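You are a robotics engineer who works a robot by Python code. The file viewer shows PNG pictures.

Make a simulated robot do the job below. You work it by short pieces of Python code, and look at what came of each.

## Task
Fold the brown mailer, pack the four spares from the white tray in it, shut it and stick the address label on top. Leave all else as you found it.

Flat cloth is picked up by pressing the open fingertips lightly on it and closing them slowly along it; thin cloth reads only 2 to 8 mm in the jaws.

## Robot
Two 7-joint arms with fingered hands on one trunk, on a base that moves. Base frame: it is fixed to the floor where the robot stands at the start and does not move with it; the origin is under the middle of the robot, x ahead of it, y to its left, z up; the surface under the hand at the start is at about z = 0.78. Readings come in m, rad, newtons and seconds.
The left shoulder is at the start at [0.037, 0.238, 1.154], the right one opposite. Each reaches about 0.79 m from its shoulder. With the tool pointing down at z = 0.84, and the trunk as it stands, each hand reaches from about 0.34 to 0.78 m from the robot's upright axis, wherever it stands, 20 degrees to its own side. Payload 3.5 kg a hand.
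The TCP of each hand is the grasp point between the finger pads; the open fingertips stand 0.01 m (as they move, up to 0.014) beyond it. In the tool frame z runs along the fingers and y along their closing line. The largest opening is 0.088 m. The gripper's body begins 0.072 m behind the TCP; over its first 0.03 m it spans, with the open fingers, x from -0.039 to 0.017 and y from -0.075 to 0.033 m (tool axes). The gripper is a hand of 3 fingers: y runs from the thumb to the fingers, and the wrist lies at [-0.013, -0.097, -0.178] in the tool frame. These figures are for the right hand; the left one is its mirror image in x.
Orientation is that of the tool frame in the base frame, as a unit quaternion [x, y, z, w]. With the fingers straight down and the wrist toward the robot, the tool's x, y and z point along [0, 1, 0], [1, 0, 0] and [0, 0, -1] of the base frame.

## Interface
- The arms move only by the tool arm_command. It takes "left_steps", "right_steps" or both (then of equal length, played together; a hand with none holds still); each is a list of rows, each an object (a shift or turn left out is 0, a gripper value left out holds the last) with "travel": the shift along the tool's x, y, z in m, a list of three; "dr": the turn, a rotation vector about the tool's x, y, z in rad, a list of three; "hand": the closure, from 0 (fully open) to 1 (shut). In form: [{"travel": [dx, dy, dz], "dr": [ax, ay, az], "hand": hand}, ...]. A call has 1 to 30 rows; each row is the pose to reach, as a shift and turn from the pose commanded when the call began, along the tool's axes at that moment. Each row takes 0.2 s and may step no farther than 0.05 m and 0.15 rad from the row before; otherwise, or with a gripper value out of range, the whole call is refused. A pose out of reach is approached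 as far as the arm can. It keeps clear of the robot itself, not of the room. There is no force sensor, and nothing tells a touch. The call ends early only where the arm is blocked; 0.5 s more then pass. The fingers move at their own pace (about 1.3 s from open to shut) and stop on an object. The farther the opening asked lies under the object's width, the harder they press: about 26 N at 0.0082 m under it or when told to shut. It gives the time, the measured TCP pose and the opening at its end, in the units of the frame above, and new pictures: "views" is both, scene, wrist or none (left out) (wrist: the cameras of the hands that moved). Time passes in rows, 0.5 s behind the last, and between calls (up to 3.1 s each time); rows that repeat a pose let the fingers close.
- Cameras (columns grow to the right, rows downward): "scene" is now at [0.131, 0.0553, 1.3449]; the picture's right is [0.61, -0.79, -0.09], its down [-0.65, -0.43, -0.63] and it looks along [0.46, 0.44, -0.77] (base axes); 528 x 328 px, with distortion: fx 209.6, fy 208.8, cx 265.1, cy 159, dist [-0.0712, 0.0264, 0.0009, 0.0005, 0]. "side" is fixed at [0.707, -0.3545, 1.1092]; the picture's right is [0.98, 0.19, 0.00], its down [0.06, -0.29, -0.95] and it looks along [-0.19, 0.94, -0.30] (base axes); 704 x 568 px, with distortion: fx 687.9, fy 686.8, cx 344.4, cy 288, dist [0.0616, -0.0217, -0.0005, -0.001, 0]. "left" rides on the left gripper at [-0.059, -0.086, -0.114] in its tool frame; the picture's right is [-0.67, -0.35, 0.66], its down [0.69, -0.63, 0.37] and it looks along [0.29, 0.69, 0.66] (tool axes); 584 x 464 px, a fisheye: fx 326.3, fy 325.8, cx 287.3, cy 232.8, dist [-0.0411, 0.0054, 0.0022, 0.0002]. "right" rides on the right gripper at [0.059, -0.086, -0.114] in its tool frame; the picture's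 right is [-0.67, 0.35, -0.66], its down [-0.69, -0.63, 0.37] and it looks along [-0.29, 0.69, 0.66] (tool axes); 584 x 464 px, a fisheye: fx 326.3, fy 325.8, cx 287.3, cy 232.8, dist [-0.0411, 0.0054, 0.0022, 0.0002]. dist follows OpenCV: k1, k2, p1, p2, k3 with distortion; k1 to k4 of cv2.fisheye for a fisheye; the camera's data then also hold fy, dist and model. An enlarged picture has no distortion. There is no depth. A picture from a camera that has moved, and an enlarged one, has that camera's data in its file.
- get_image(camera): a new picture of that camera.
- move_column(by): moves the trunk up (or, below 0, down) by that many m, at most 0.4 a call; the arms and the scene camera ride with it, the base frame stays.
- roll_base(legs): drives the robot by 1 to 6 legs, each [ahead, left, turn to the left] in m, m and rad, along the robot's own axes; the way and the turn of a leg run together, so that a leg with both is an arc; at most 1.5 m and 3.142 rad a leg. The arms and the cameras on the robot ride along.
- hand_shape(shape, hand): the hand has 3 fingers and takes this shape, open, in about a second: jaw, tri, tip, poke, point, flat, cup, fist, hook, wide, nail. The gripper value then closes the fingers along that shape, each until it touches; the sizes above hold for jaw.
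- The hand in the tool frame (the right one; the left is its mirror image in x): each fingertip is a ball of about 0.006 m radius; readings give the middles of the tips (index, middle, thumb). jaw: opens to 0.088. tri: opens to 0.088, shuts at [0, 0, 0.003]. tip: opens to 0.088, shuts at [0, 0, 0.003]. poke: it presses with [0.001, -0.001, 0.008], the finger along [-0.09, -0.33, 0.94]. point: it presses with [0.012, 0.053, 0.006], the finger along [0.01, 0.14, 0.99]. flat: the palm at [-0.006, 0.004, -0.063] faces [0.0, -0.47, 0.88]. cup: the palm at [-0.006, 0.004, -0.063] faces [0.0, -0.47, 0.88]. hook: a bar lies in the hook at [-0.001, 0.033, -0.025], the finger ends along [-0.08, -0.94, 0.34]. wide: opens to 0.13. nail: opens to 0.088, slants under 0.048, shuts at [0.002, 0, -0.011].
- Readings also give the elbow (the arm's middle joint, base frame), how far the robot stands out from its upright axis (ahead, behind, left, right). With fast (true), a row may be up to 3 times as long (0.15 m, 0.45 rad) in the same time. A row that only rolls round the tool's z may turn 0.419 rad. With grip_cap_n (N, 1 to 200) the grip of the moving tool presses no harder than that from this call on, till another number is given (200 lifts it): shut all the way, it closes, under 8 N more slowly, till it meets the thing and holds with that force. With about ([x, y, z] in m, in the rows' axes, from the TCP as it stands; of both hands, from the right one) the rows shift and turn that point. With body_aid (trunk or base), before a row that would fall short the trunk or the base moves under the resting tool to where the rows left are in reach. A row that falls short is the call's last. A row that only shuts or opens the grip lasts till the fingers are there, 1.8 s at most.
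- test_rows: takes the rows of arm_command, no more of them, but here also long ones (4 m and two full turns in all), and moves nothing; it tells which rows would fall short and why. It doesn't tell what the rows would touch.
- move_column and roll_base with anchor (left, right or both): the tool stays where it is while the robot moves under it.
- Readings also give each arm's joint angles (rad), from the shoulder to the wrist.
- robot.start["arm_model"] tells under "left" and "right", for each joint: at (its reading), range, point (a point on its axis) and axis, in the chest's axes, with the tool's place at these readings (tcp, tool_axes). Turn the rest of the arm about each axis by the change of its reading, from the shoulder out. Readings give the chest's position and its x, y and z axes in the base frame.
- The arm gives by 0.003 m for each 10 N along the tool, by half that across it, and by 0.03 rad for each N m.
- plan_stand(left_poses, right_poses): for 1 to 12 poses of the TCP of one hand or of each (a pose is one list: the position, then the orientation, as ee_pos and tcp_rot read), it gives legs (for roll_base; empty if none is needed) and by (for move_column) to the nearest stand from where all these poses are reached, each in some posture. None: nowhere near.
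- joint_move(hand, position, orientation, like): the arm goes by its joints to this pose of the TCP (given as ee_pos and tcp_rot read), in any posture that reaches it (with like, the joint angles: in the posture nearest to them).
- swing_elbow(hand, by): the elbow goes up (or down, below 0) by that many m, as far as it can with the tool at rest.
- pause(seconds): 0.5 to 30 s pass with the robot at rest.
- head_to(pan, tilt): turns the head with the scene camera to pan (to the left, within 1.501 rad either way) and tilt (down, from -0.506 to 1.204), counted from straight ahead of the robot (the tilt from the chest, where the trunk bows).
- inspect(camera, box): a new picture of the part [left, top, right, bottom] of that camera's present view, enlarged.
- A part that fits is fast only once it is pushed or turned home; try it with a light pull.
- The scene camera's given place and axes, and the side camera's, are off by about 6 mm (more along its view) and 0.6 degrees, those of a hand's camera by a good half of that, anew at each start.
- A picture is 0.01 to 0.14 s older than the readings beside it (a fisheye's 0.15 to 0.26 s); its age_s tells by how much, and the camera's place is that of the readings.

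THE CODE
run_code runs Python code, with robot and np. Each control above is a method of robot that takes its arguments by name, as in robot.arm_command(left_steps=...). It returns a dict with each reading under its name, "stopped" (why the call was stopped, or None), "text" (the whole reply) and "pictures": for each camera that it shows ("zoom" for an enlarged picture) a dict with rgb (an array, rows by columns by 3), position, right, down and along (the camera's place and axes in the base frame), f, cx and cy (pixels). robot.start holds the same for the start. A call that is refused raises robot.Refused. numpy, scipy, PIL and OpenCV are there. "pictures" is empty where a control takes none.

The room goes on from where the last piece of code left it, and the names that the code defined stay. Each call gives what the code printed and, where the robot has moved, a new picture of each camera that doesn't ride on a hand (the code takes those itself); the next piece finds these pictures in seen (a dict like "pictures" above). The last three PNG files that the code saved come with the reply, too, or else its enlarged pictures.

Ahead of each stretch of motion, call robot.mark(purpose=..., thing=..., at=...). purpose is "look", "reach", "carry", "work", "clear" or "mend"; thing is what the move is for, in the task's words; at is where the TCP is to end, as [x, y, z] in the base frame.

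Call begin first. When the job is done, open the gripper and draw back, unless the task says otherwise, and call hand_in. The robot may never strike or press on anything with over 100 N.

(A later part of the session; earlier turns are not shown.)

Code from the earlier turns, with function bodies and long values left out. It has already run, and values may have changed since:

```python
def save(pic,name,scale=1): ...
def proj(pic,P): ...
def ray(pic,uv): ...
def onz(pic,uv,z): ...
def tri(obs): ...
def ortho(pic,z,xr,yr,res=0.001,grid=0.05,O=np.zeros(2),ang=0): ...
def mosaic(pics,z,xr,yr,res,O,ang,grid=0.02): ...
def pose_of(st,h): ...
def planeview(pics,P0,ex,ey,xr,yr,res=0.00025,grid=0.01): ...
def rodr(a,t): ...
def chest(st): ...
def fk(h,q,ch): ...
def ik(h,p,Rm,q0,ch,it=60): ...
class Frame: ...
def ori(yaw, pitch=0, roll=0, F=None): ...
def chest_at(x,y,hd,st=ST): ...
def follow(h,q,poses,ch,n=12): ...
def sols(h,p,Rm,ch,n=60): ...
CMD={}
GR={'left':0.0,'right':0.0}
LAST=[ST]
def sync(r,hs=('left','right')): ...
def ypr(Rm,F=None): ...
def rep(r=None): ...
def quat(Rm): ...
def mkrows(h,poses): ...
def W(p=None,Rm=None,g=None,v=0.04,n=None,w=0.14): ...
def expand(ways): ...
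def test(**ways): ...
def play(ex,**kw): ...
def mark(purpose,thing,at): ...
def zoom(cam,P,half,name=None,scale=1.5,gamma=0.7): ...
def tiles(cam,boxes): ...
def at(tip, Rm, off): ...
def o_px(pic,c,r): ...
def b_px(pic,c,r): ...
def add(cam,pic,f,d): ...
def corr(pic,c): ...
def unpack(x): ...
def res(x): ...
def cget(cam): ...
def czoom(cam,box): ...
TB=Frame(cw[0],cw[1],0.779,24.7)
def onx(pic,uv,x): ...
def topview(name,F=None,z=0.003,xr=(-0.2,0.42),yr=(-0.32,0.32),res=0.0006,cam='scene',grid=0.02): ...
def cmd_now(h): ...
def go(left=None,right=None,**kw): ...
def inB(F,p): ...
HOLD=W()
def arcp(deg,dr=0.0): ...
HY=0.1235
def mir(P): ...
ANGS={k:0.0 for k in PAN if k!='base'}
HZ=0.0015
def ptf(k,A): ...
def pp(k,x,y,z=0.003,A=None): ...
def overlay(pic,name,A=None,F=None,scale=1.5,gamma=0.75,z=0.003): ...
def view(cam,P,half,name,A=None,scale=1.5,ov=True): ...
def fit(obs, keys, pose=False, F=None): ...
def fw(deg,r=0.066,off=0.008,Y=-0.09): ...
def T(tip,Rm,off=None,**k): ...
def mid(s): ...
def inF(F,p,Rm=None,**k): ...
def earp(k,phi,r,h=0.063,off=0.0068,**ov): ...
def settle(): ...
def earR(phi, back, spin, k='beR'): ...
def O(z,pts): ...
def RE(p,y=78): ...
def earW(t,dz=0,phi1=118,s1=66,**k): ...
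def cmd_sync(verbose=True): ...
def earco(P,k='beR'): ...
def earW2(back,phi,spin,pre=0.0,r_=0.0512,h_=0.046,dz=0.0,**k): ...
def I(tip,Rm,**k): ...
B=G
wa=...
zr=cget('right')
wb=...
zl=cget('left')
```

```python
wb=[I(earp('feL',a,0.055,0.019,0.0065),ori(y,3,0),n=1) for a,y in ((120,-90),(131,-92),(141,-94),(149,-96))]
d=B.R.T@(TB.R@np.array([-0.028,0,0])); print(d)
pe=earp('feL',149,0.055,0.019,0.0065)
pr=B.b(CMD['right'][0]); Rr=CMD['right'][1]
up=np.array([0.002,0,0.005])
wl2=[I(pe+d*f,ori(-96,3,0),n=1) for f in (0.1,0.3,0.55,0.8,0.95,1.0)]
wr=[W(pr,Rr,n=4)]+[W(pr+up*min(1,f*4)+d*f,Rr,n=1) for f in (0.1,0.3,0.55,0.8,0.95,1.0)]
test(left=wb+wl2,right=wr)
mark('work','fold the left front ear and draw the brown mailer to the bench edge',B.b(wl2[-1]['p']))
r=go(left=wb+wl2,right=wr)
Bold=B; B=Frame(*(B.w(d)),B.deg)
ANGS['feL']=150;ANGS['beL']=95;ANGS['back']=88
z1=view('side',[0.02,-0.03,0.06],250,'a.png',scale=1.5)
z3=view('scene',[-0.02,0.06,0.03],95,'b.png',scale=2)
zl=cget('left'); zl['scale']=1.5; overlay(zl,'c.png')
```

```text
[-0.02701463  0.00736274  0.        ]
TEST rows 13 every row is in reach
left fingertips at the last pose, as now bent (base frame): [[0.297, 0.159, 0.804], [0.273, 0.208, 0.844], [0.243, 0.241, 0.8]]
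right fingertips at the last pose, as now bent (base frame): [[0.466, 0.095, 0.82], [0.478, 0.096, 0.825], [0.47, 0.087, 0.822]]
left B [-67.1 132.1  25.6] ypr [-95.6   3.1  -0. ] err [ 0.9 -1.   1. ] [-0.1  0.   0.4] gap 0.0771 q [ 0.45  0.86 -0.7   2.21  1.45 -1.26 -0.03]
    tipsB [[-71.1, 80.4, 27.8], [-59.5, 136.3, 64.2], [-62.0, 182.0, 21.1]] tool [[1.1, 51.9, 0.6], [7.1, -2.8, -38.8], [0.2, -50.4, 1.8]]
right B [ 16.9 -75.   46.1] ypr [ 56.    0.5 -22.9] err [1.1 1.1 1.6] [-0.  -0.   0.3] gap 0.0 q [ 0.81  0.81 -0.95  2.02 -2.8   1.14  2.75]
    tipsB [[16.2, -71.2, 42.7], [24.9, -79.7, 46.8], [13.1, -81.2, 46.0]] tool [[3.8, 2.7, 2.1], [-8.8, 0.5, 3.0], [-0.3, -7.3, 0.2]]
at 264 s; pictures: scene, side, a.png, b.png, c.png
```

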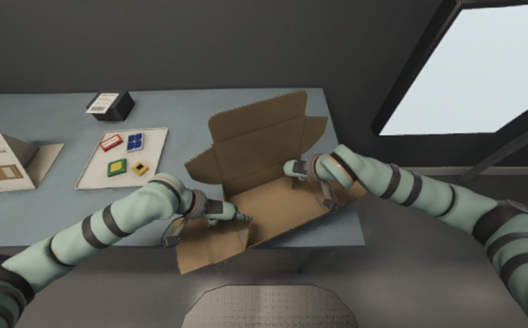

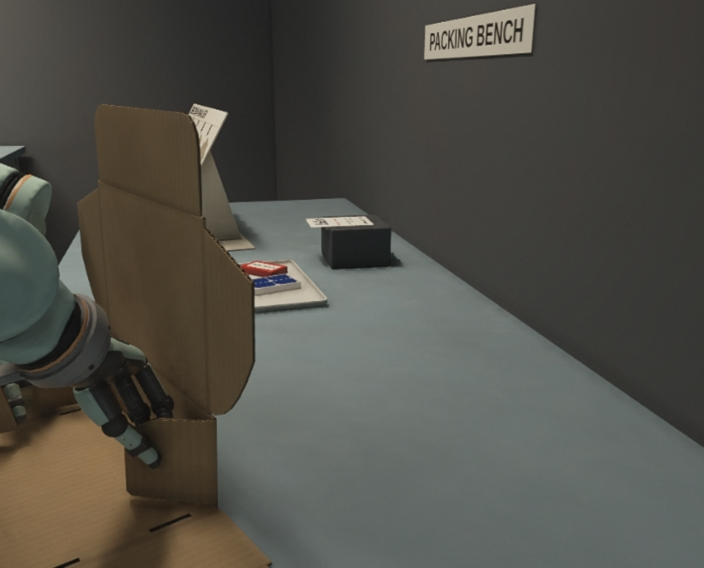

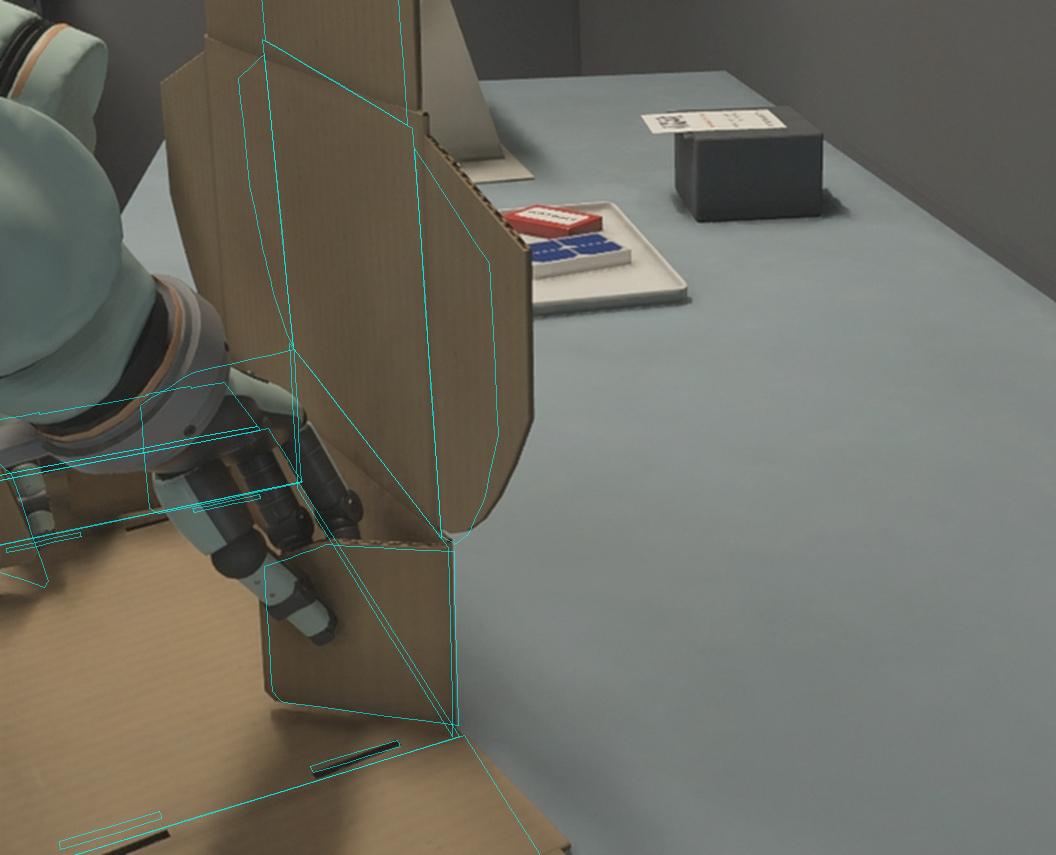

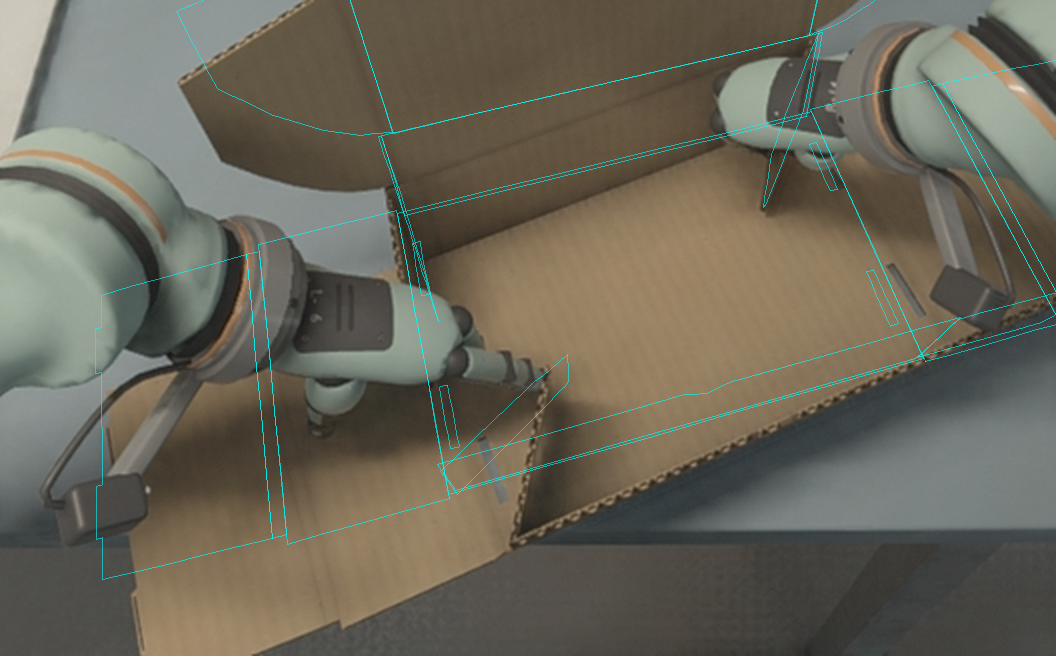

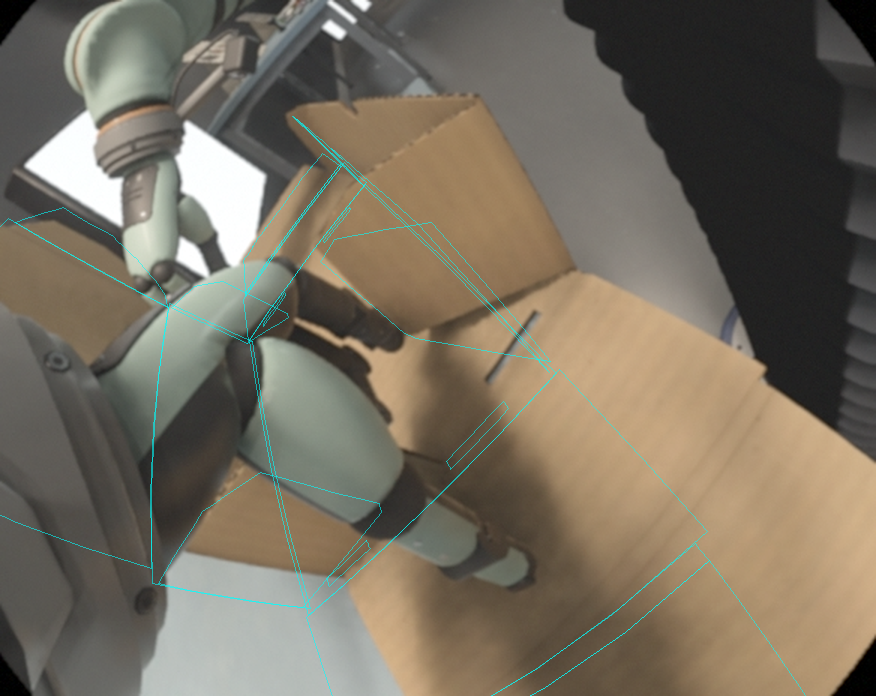

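```python
obs=O(z3,[(342,628,'sL',-0.0805,0.2),(887,265,'base',-0.026,-0.1144),(921,318,'base',-0.058,-0.1144),(479,438,'base',-0.026,0.1184),(501,503,'base',-0.058,0.1184),(180,82,'dL',0.2803,0.1804),(222,161,'dL',0.2244,0.1804)])
obs+=O(z1,[(313,774,'base',0.026,-0.1144),(166,829,'base',-0.026,-0.1144),(570,848,'sR',0.0805,-0.2),(526,250,'dR',0.2803,-0.1804),(528,417,'dR',0.2244,-0.1804),(161,82,'dL',0.2803,0.1804)])
obs+=O(zl,[(767,369,'sL',-0.0805,0.2),(541,313,'base',-0.058,0.1184),(490,383,'base',-0.026,0.1184),(478,97,'front',-0.1565,0.12)])
A,G=fit(obs,['back','lid','front'],pose=True)
B=G; ANGS.update({k:float(A[k]) for k in ('back','lid','front')}); ANGS['feL']=125; ANGS['beR']=135
print(np.round(TB.b(B.o),4), B.deg-TB.deg); rep()
for p in ((-0.0788,0.1235),(-0.0788,-0.1235),(-0.073,0.2836),(0.073,0.2836),(-0.073,-0.2836),(0.073,-0.2836)): print(p,np.round(TB.b(B.w([p[0],p[1],0])),3))
z3=view('scene',[-0.02,0.06,0.03],100,'b.png',scale=2)
zl=cget('left'); zl['scale']=1.5; overlay(zl,'c.png')
zr=cget('right'); zr['scale']=1.5; overlay(zr,'a.png')
```

```text
fit {'back': np.float64(87.3), 'lid': np.float64(0.9), 'front': np.float64(75.8)} pose [-16.2  -8.9   8. ] res [ 2.4  0.3 -0.3  0.9 -1.1  0.1 -0.3  2.1 -0.1  0.7 -1.2  0.3 -0.7 -0.4
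 -0.4 -0.5 -0.9  1.6 -1.6 -5.3  0.1  2.1  0.2  3.8  0.9  1.5 -5.7 -2.5
  0.6  2.2  1.4  1.4  2.   2.7]
[0.1134 0.2294 0.    ] 23.217300319256427
left B [ -5.2 135.6  25.6] ypr [-103.6    3.1   -0. ] err [ 0.8 -1.1  1. ] [-0.1  0.   0.4] gap 0.0771 q [ 0.45  0.86 -0.7   2.21  1.45 -1.26 -0.03]
    tipsB [[-16.3, 84.9, 27.8], [2.9, 138.7, 64.2], [6.8, 184.4, 21.1]] tool [[1.1, 51.9, 0.6], [7.1, -2.8, -38.8], [0.2, -50.4, 1.8]]
right B [ 49.3 -81.1  46.1] ypr [ 48.1   0.5 -22.9] err [1.2 1.  1.6] [-0.  -0.   0.3] gap 0.0 q [ 0.81  0.81 -0.95  2.02 -2.8   1.14  2.75]
    tipsB [[49.1, -77.2, 42.7], [56.5, -86.9, 46.8], [44.7, -86.7, 46.0]] tool [[3.8, 2.7, 2.1], [-8.8, 0.5, 3.0], [-0.3, -7.3, 0.2]]
(-0.0788, 0.1235) [-0.008  0.312  0.   ]
(-0.0788, -0.1235) [0.09  0.085 0.   ]
(-0.073, 0.2836) [-0.065  0.461  0.   ]
(0.073, 0.2836) [0.069 0.519 0.   ]
(-0.073, -0.2836) [ 0.158 -0.06   0.   ]
(0.073, -0.2836) [ 0.292 -0.002  0.   ]
at 264 s; pictures: b.png, c.png, a.png
```

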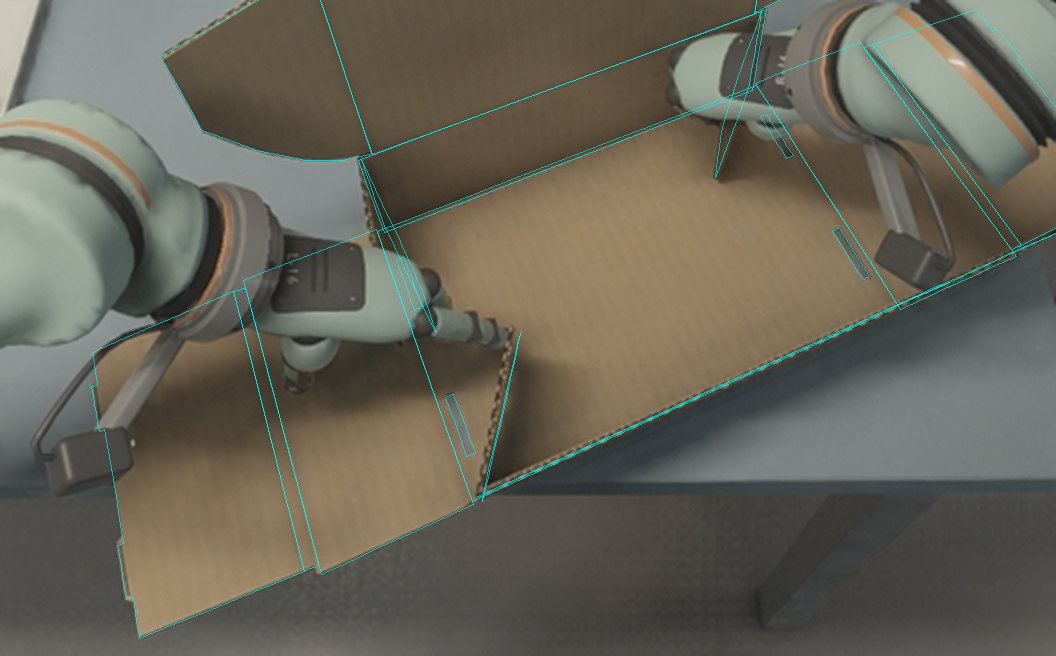

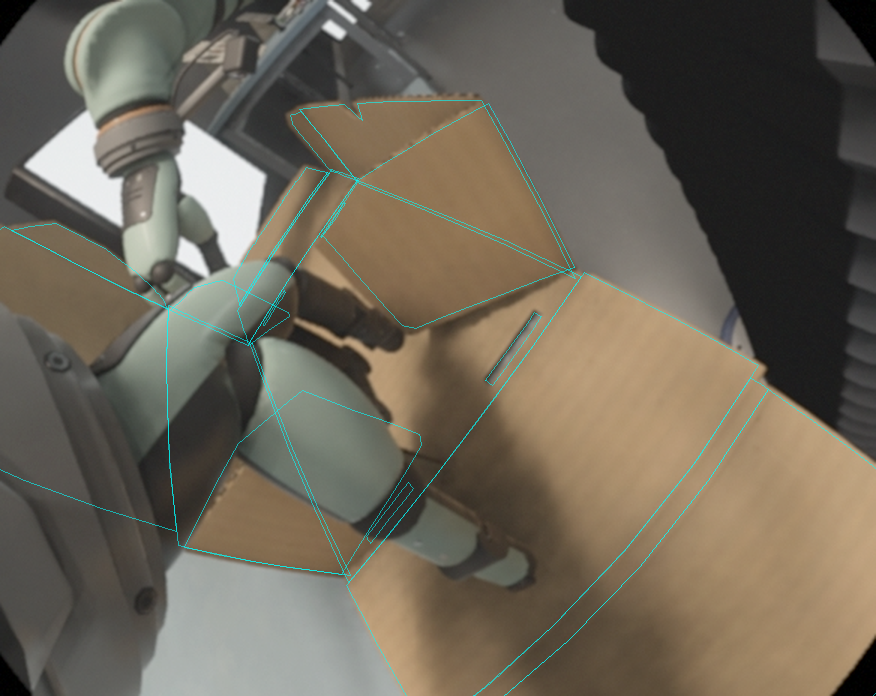

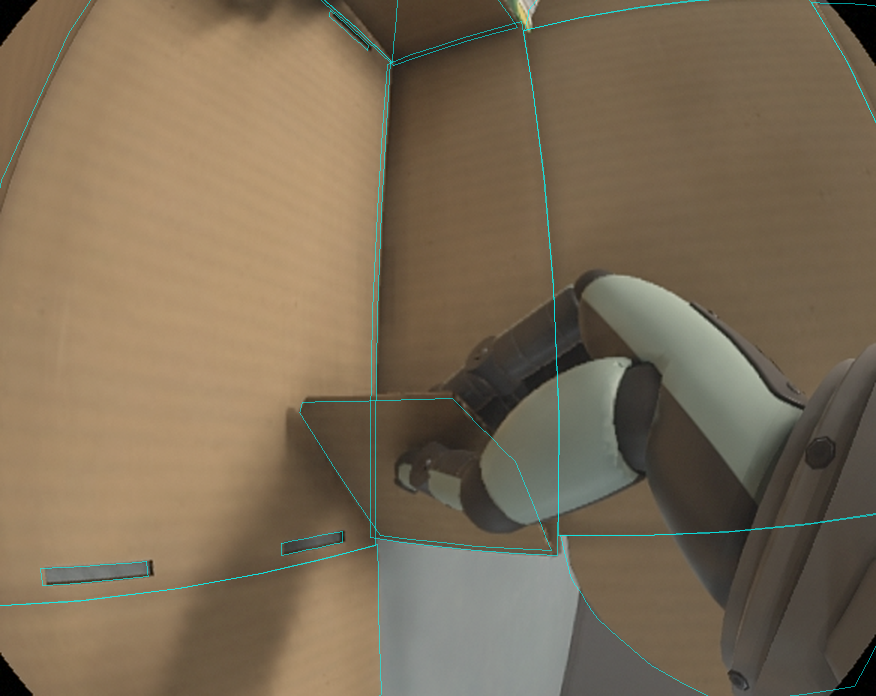

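```python
print(np.round(robot.start['arm_model']['right']['range'],2).tolist())
ANGS['front']=77
wr=[earW2(b,ph,66,pre=0.002,r_=0.048,h_=0.0424,n=1) for b,ph in ((87.5,135),(87.7,131),(88,127),(88.3,122),(88.5,117),(88.5,113))]
print([ (np.round(B.b(w['p']),4),np.round(ypr(w['R']),1)) for w in (wr[0],wr[-1])], np.round(B.b(CMD['right'][0]),4))
wl=[I(earp('feL',a,0.068,0.013,0.007),ori(y,3,0),n=1) for a,y in ((117,-103),(109,-102),(100,-101),(91,-100),(82,-99),(72,-98))]
TJ=np.array([0,-0.0504,0.0018]); FJ=np.array([0.002,0.0495,0.0025])
def TL(tip,Rm,**k): return T(tip,Rm,off=TJ,**k)
XL=-0.035
wl+=[W([-0.015,0.24,0.05],ori(-94,18,0)),TL([XL,0.315,0.025],ori(-90,38,0))]
test(left=wl,right=wr+[HOLD]*2)
def big(ws): return [w|{'v':2,'w':3,'n':1} for w in ws]
pl=[TL([XL,0.305,-0.008],ori(-90,45)),TL([XL,0.277,-0.008],ori(-90,45)),TL([XL,0.26,0.06],ori(-90,42)),TL([XL,0.20,0.125],ori(-90,35)),TL([XL,0.13,0.135],ori(-90,25)),TL([XL,0.09,0.10],ori(-90,15)),
    TL([0,0.2,0.05],ori(-90,60)),TL([0,0.131,0.04],ori(-90,65)),TL([0,0.131,0.04],ori(-90,40)),W([0,0.12,0.04],ori(-90,0))]
test(left=big(pl))
```

```text
[[-1.15, 2.97], [-0.4, 2.57], [-2.57, 2.57], [0.03, 2.51], [-2.86, 2.86], [-2.86, 2.86], [-3.0, 3.0]]
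[(array([ 0.0495, -0.0834,  0.0455]), array([ 45.7,  -1.9, -22.2])), (array([ 0.0376, -0.0982,  0.0454]), array([ 67.3,  -0.6, -22.6]))] [ 0.0481 -0.082   0.0445]
TEST rows 11 every row is in reach
left fingertips at the last pose, as now bent (base frame): [[0.179, 0.246, 0.869], [0.132, 0.295, 0.866], [0.119, 0.298, 0.805]]
right fingertips at the last pose, as now bent (base frame): [[0.47, 0.076, 0.821], [0.482, 0.08, 0.825], [0.478, 0.069, 0.824]]
TEST rows 10 left hand would fall short: row 4, 5 (row 4: joint 4 at its end (1 is at the shoulder); short by 0.026 m and 0.035 rad; another posture of the arm reaches the last pose; with body_aid the robot looks for a place from which the rows are in reach)
left fingertips at the last pose, as now bent (base frame): [[0.327, 0.16, 0.819], [0.289, 0.2, 0.858], [0.25, 0.227, 0.818]]
at 264 s; pictures: scene, side
```

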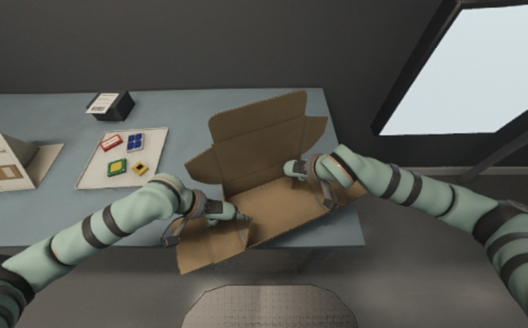

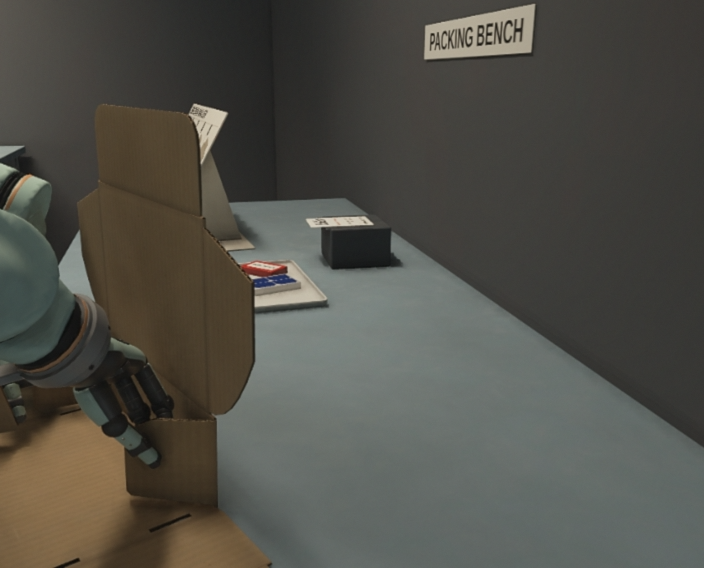

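```python
from PIL import Image, ImageDraw
def side2d(s,u,d=0.050,zt=0.035,tfrac=0.5):
    e=lambda a:np.array([np.cos(np.radians(a)),np.sin(np.radians(a))])
    S=np.array([HY,HZ]); Tt=S+0.0765*e(s); Ii=Tt+0.0068*e(s+u*tfrac); E=Ii+0.0797*e(s+u)
    f=Ii+d*e(s+u)+0.0072*e(s+u-90); t=S+zt*e(s)+0.0072*e(s-90)
    return S,Tt,Ii,E,f,t
def hand2d(f,pitch,g):
    p=np.radians(pitch); y=np.array([-np.cos(p),np.sin(p)]); z=np.array([-np.sin(p),-np.cos(p)])
    hy=0.0062+0.0437*(1-g); tcp=f-hy*y-0.0025*z
    return tcp,y,z,hy
def rollpose(s,u,pitch=None,g=0,d=0.050,zt=0.035):
    S,Tt,Ii,E,f,t=side2d(s,u,d,zt)
    if pitch is None:
        v=f-t; pitch=np.degrees(np.arctan2(v[1],-v[0])); g=1-(np.linalg.norm(v)/2-0.0062)/0.0437
    tcp,y,z,hy=hand2d(f,pitch,g); return tcp,pitch,g
STG=[(0,0,72,0),(12,5,70,0),(25,11,68,0),(40,19,66,0),(55,28,63,0),(68,37,60,0),(80,48,57,0),(87,62,53,0),(89,78,None,0),(89.5,95,None,0),(89.5,115,None,0),(89.5,135,None,0),(89.5,155,None,0),(89.5,170,None,0),(89.5,180,None,0)]
im=Image.new('RGB',(1500,900),'white'); dr=ImageDraw.Draw(im)
for j,(s,u,p_,g_) in enumerate(STG):
    tcp,p_,g_=rollpose(s,u,p_,g_); print(s,u,np.round(tcp,3),round(p_),round(g_,2))
    ox,oy=(j%5)*300,(j//5)*300
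    P=lambda q:(ox+(q[0]-0.03)*800,oy+190-q[1]*800)
    S,Tt,Ii,E,f,t=side2d(s,u); dr.line([P((0.03,0)),P(S),P(Tt),P(Ii),P(E)],fill='brown',width=3); dr.line([P((0.12,0.005)),P((0.12,0.076))],fill='orange',width=2)
    _,y,z,hy=hand2d(f,p_,g_); H=lambda a,b:P(tcp+a*y+b*z)
    dr.line([H(hy,0.0025),H(hy*0.6+0.012,-0.032),H(0.018,-0.062),H(-0.03,-0.075),H(-0.02-hy*0.45,-0.045),H(-hy,0.002)],fill='green',width=10)
    dr.line([H(-0.005,-0.07),H(-0.052,-0.118),H(-0.097,-0.178)],fill='gray',width=30)
im.save('a.png')
def RW(s,u,p_=None,g_=0,X=-0.045,yaw=-90,dz=0,dy=0,d=0.050,zt=0.035,**k):
    tcp,p_,g_=rollpose(s,u,p_,g_,d,zt); return W([X,tcp[0]+dy,tcp[1]+dz],ori(yaw,p_),g=float(np.clip(g_,0,1)),**k)
pre=[W([-0.015,0.24,0.05],ori(-94,18,0)),W([-0.045,0.33,0.04],ori(-90,45)),W([-0.05,0.345,-0.02],ori(-90,62)),RW(0,0,72,dy=0.045,dz=-0.006)]
test(left=big(pre+[RW(*q) for q in STG]))
```

```text
0 0 [ 0.275 -0.052] 72 0
12 5 [ 0.274 -0.019] 70 0
25 11 [0.264 0.016] 68 0
40 19 [0.241 0.05 ] 66 0
55 28 [0.208 0.076] 63 0
68 37 [0.174 0.087] 60 0
80 48 [0.139 0.087] 57 0
87 62 [0.117 0.077] 53 0
89 78 [0.104 0.071] 48 0.14
89.5 95 [0.101 0.063] 38 0.23
89.5 115 [0.102 0.054] 27 0.36
89.5 135 [0.105 0.046] 15 0.5
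89.5 155 [0.11  0.039] 1 0.67
89.5 170 [0.116 0.036] -11 0.79
89.5 180 [0.119 0.035] -21 0.88
TEST rows 19 every row is in reach
left fingertips at the last pose, as now bent (base frame): [[0.294, 0.128, 0.795], [0.27, 0.157, 0.851], [0.222, 0.191, 0.831]]
at 264 s; pictures: scene, side, a.png
```

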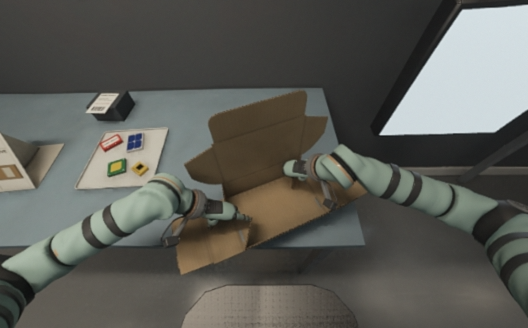

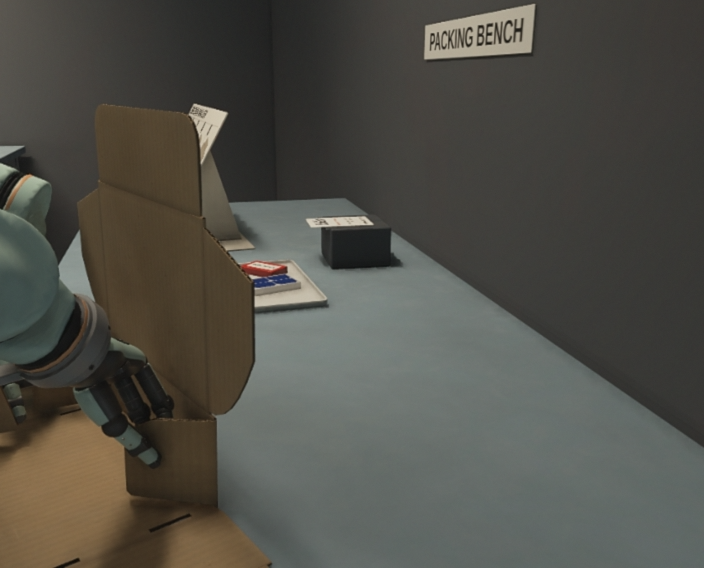

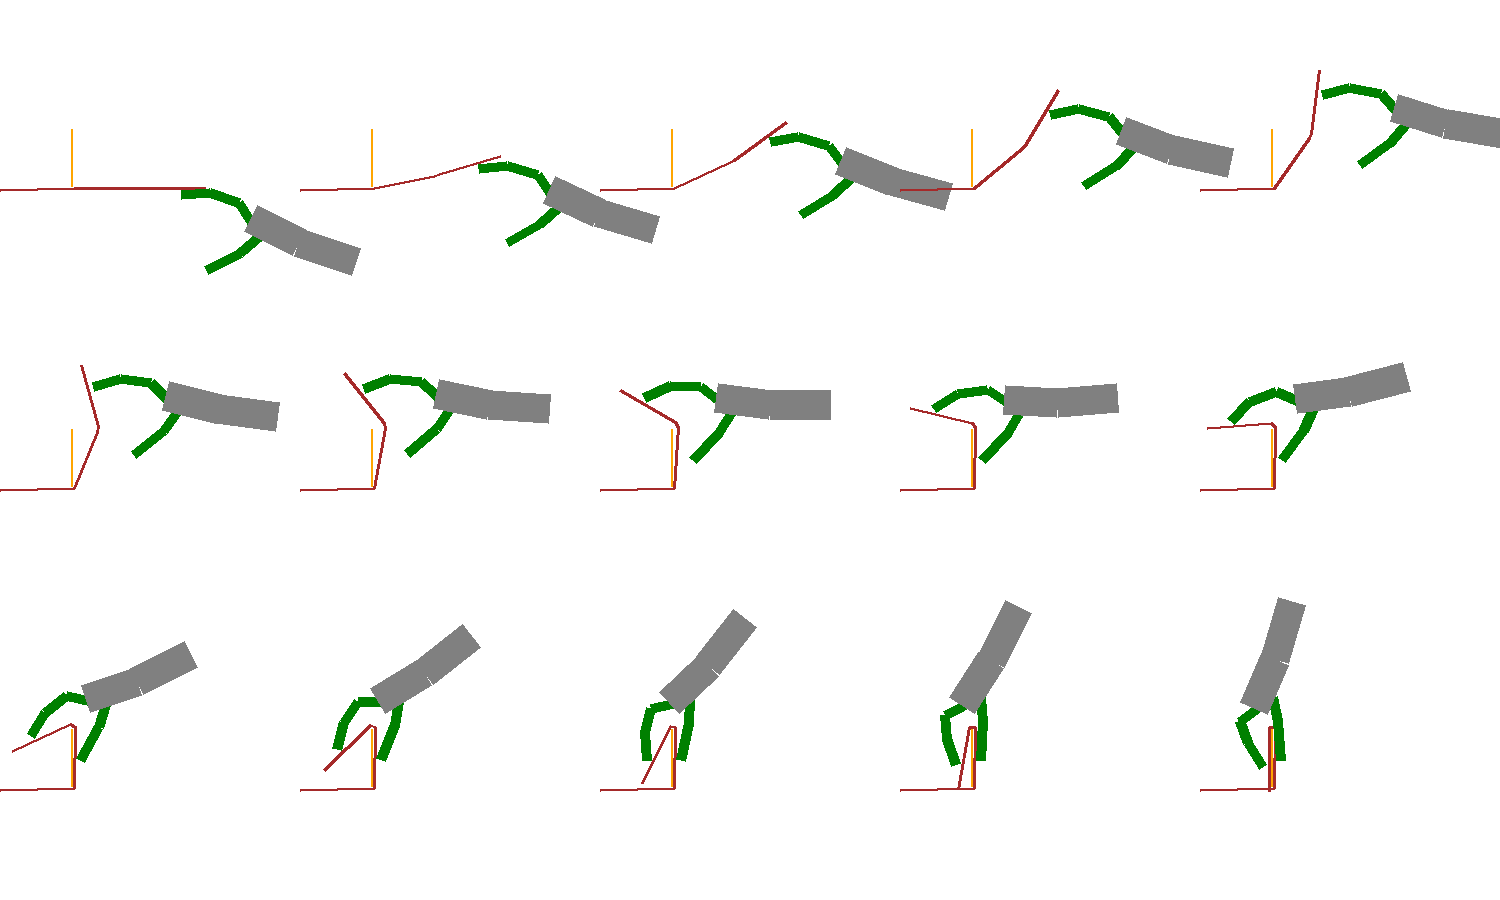

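```python
wl=[I(earp('feL',a,0.068,0.013,0.007),ori(y,3,0),n=1) for a,y in ((117,-103),(109,-102),(100,-101),(91,-100),(82,-99),(72,-98))]
wl+=[W([-0.015,0.24,0.052],ori(-94,18,0)),W([-0.045,0.33,0.04],ori(-90,45)),W([-0.05,0.345,-0.02],ori(-90,62)),RW(0,0,72,dy=0.05,dz=-0.008,v=0.02)]
mark('reach','left side wall of the brown mailer',B.b(wl[-1]['p']))
r=go(left=wl,right=wr)
r=robot.hand_shape(shape='jaw',hand='left'); GR['left']=0; LAST[0]=r; settle()
ANGS.update(feL=82,beR=113,beL=91,back=88.5,front=79)
z3=view('scene',[-0.02,0.06,0.03],100,'b.png',scale=2)
zl=cget('left'); zl['scale']=1.5; overlay(zl,'c.png')
z1=view('side',[0.02,-0.03,0.06],250,'a.png',scale=1.5)
```

```text
left B [-44.6 323.6 -59.5] ypr [-90.2  71.9  -0.4] err [ 0.4 -1.   0.9] [ 0.1  0.4 -0.2] gap 0.0828 q [ 0.11  0.98 -1.17  1.22 -0.33  1.91 -0.39]
    tipsB [[-44.8, 306.2, -13.8], [-36.7, 362.7, -49.9], [-44.7, 337.5, -108.0]] tool [[-0.4, 48.8, 2.4], [7.7, -3.0, -40.2], [0.2, -50.4, 1.8]]
right B [ 38.2 -97.6  47.6] ypr [ 67.3  -0.7 -22.8] err [0.6 0.6 2.2] [-0.1 -0.1  0. ] gap 0.0 q [ 0.87  0.94 -0.99  1.96 -2.3   0.93  2.3 ]
    tipsB [[36.7, -94.1, 44.2], [46.9, -100.7, 48.2], [35.7, -104.6, 45.1]] tool [[3.8, 2.7, 2.1], [-8.8, 0.5, 3.0], [0.6, -7.4, 2.6]]
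rebased right [-0.6  0.7 -0. ] 0.12 resid 1.1
left B [-44.8 324.  -59.6] ypr [-90.1  71.8  -0.4] err [ 0.2 -0.6  0.8] [ 0.2  0.4 -0.1] gap 0.08 q [ 0.1   0.98 -1.17  1.22 -0.33  1.91 -0.39]
    tipsB [[-49.6, 306.5, -13.9], [-35.7, 305.6, -13.2], [-45.1, 338.8, -108.6]] tool [[-5.0, 48.8, 2.3], [8.9, 49.9, 2.9], [0.0, -51.2, 1.3]]
right B [ 38.3 -97.6  47.5] ypr [ 67.3  -0.7 -22.8] err [ 1.3 -0.1  2.1] [-0.2 -0.1  0.2] gap 0.0 q [ 0.87  0.94 -0.99  1.96 -2.3   0.93  2.29]
    tipsB [[35.0, -94.3, 42.2], [48.3, -101.8, 48.5], [36.9, -106.0, 46.0]] tool [[6.1, 1.8, 3.2], [-10.4, 0.0, 3.3], [-1.2, -8.3, 2.2]]
at 273 s; pictures: scene, side, b.png, c.png, a.png
```

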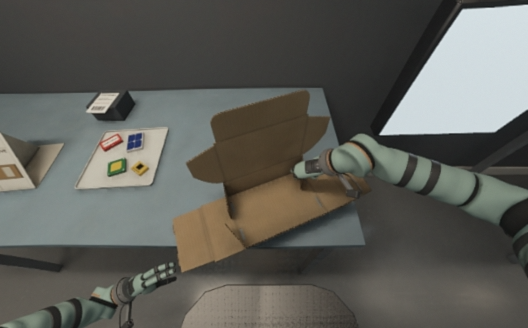

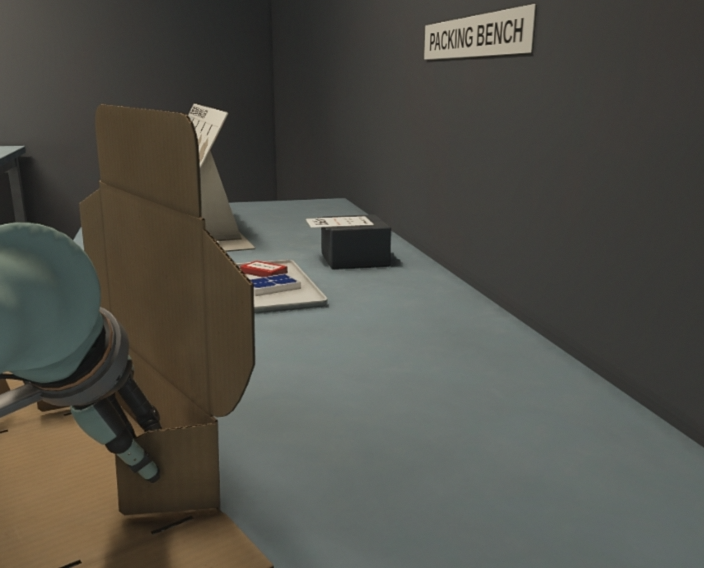

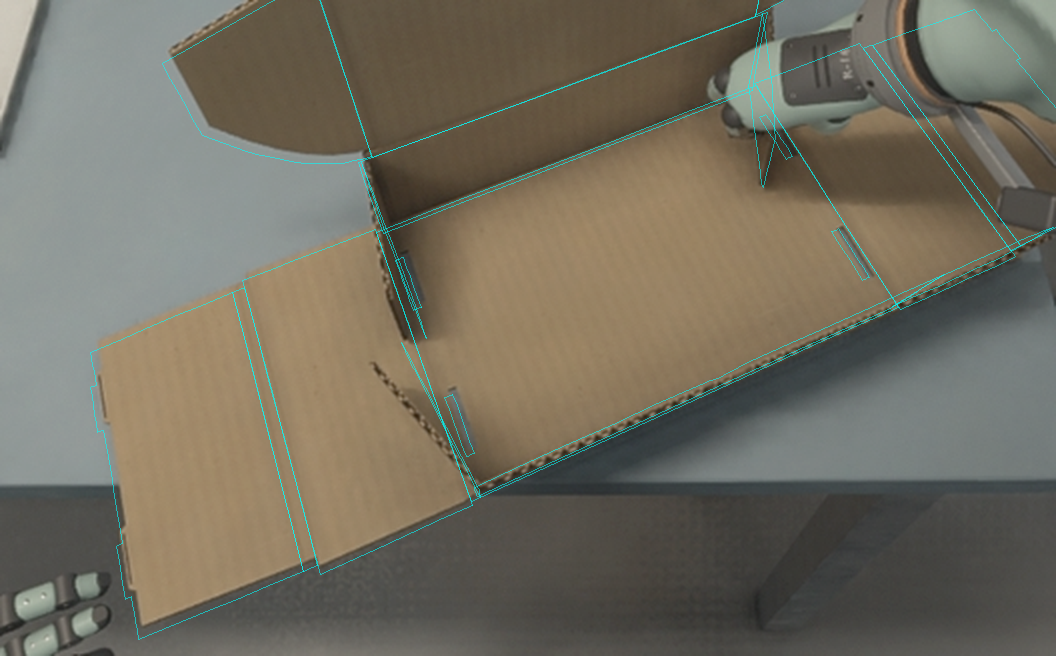

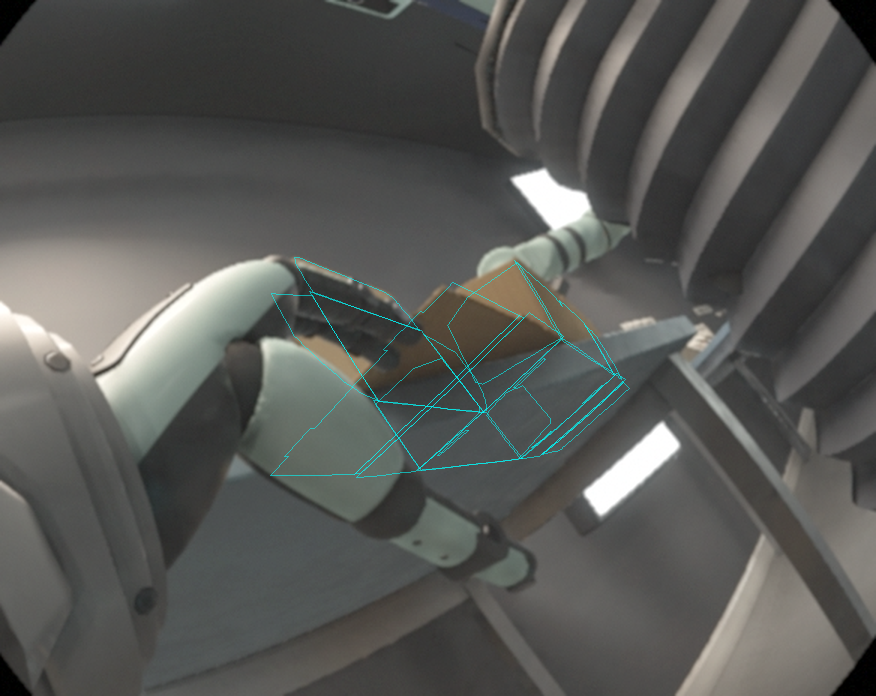

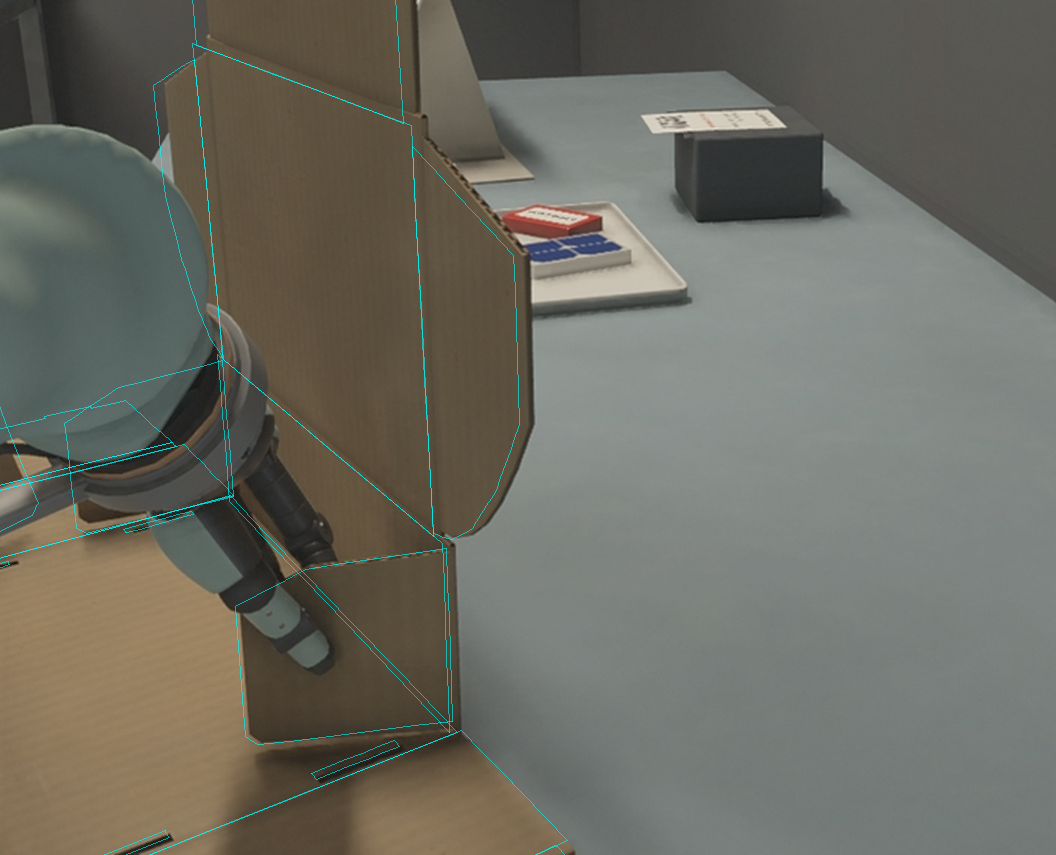

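```python
obs=O(z3,[(143,624,'iL',-0.073,0.2836),(97,341,'iL',0.073,0.2836),(246,272,'sL',0.0805,0.2),(320,561,'sL',-0.0805,0.2),(842,225,'base',-0.026,-0.1144),(454,387,'base',-0.026,0.1144),(170,53,'dL',0.2803,0.1804),(372,364,'feL',-0.139,0.1942,0.0015),(407,340,'beL',0.086,0.1942,0.0015)])
obs+=O(z1,[(314,775,'base',0.026,-0.1144),(169,832,'base',-0.026,-0.1144),(574,850,'sR',0.0805,-0.2),(525,254,'dR',0.2803,-0.1804),(529,424,'dR',0.2244,-0.1804),(164,82,'dL',0.2803,0.1804)])
obs+=O(zl,[(519,259,'front',-0.1565,0.12,0.0),(444,285,'iL',-0.073,0.2836,0.0)])
A,G=fit(obs,['back','lid','front','feL','beL'],pose=True)
B=G; ANGS.update({k:float(A[k]) for k in ('back','lid','front','feL','beL')})
print(np.round(TB.b(B.o),4), B.deg-TB.deg)
for p in ((-0.048+0.016,0.25),(-0.048+0.016,0.262)): print(p,np.round(TB.b(B.w([p[0],p[1],0])),3))
z3=view('scene',[-0.02,0.12,0.03],70,'b.png',scale=2)
```

```text
fit {'back': np.float64(87.8), 'lid': np.float64(1.3), 'front': np.float64(76.2), 'feL': np.float64(69.0), 'beL': np.float64(82.8)} pose [ 1.9 -2.4 -0.6] res [-1.2  1.5 -0.8  0.6  0.4  0.2  0.8  2.  -3.5  2.2  0.3  0.5 -1.2 -0.6
 -0.1 -0.1 -0.2 -0.6  2.2  0.8 -0.1  1.2 -1.2 -3.2 -0.7  1.9 -0.2  2.
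  1.7  1.9  0.2  0.1  4.8  7. ]
[0.116 0.228 0.   ] 22.647273597191965
(-0.032, 0.25) [-0.01   0.446  0.   ]
(-0.032, 0.262) [-0.014  0.457  0.   ]
at 275 s; pictures: b.png
```

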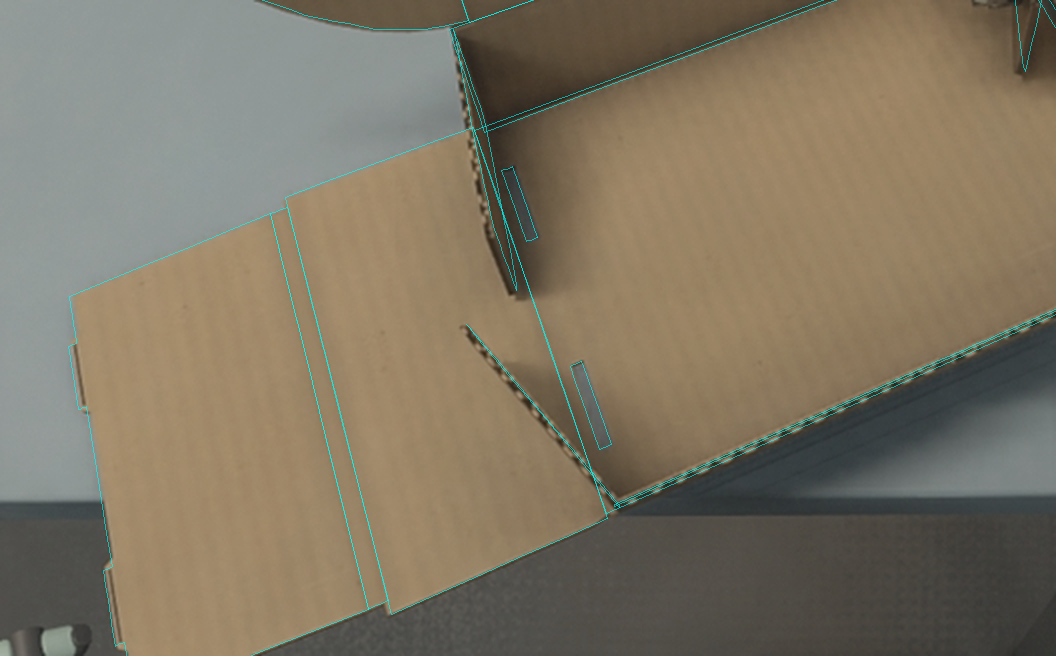

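```python
XL=-0.047
def LW(s,u,p_=None,**k): 
    k.setdefault('v',0.016); k.setdefault('X',XL); return RW(s,u,p_,0,d=0.051,zt=0.030,**k)
wl=[LW(0,0,72,dy=0.02,dz=-0.008),LW(0,0,72,dy=0.0,dz=-0.005,v=0.012),LW(5,2,71,v=0.01),LW(12,5,70),LW(25,11,68),LW(40,19,66),LW(55,28,63)]
mark('work','raise the left side wall of the brown mailer',B.b(wl[-1]['p']))
r=go(left=wl,right=[HOLD])
ANGS.update(sL=55,tL=14,iL=14,feL=85,beL=88)
z3=view('scene',[-0.02,0.10,0.04],90,'b.png',scale=2)
zl=cget('left'); zl['scale']=1.5; overlay(zl,'c.png')
zr=cget('right'); zr['scale']=1.5; overlay(zr,'a.png')
```

```text
left B [-49.2 206.4  78. ] ypr [-90.2  62.9  -0.2] err [-2.2 -1.7  1.1] [ 0.1  0.2 -0.2] gap 0.0803 q [ 0.19  1.32 -1.1   2.11  0.26  0.96 -0.15]
    tipsB [[-54.1, 182.1, 120.4], [-40.2, 181.1, 121.1], [-49.3, 228.5, 31.8]] tool [[-5.0, 48.8, 2.3], [8.9, 49.9, 2.9], [0.0, -51.2, 1.3]]
right B [ 37.6 -95.2  47.2] ypr [ 67.9  -0.7 -22.8] err [ 1.5 -0.5  1.8] [-0.2 -0.1  0.2] gap 0.0 q [ 0.87  0.94 -0.99  1.96 -2.3   0.93  2.3 ]
    tipsB [[35.5, -92.5, 43.3], [45.9, -98.2, 49.2], [36.2, -103.6, 45.7]] tool [[4.2, 1.7, 2.4], [-8.9, 0.4, 1.6], [-1.2, -8.3, 2.2]]
at 281 s; pictures: scene, side, b.png, c.png, a.png
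```

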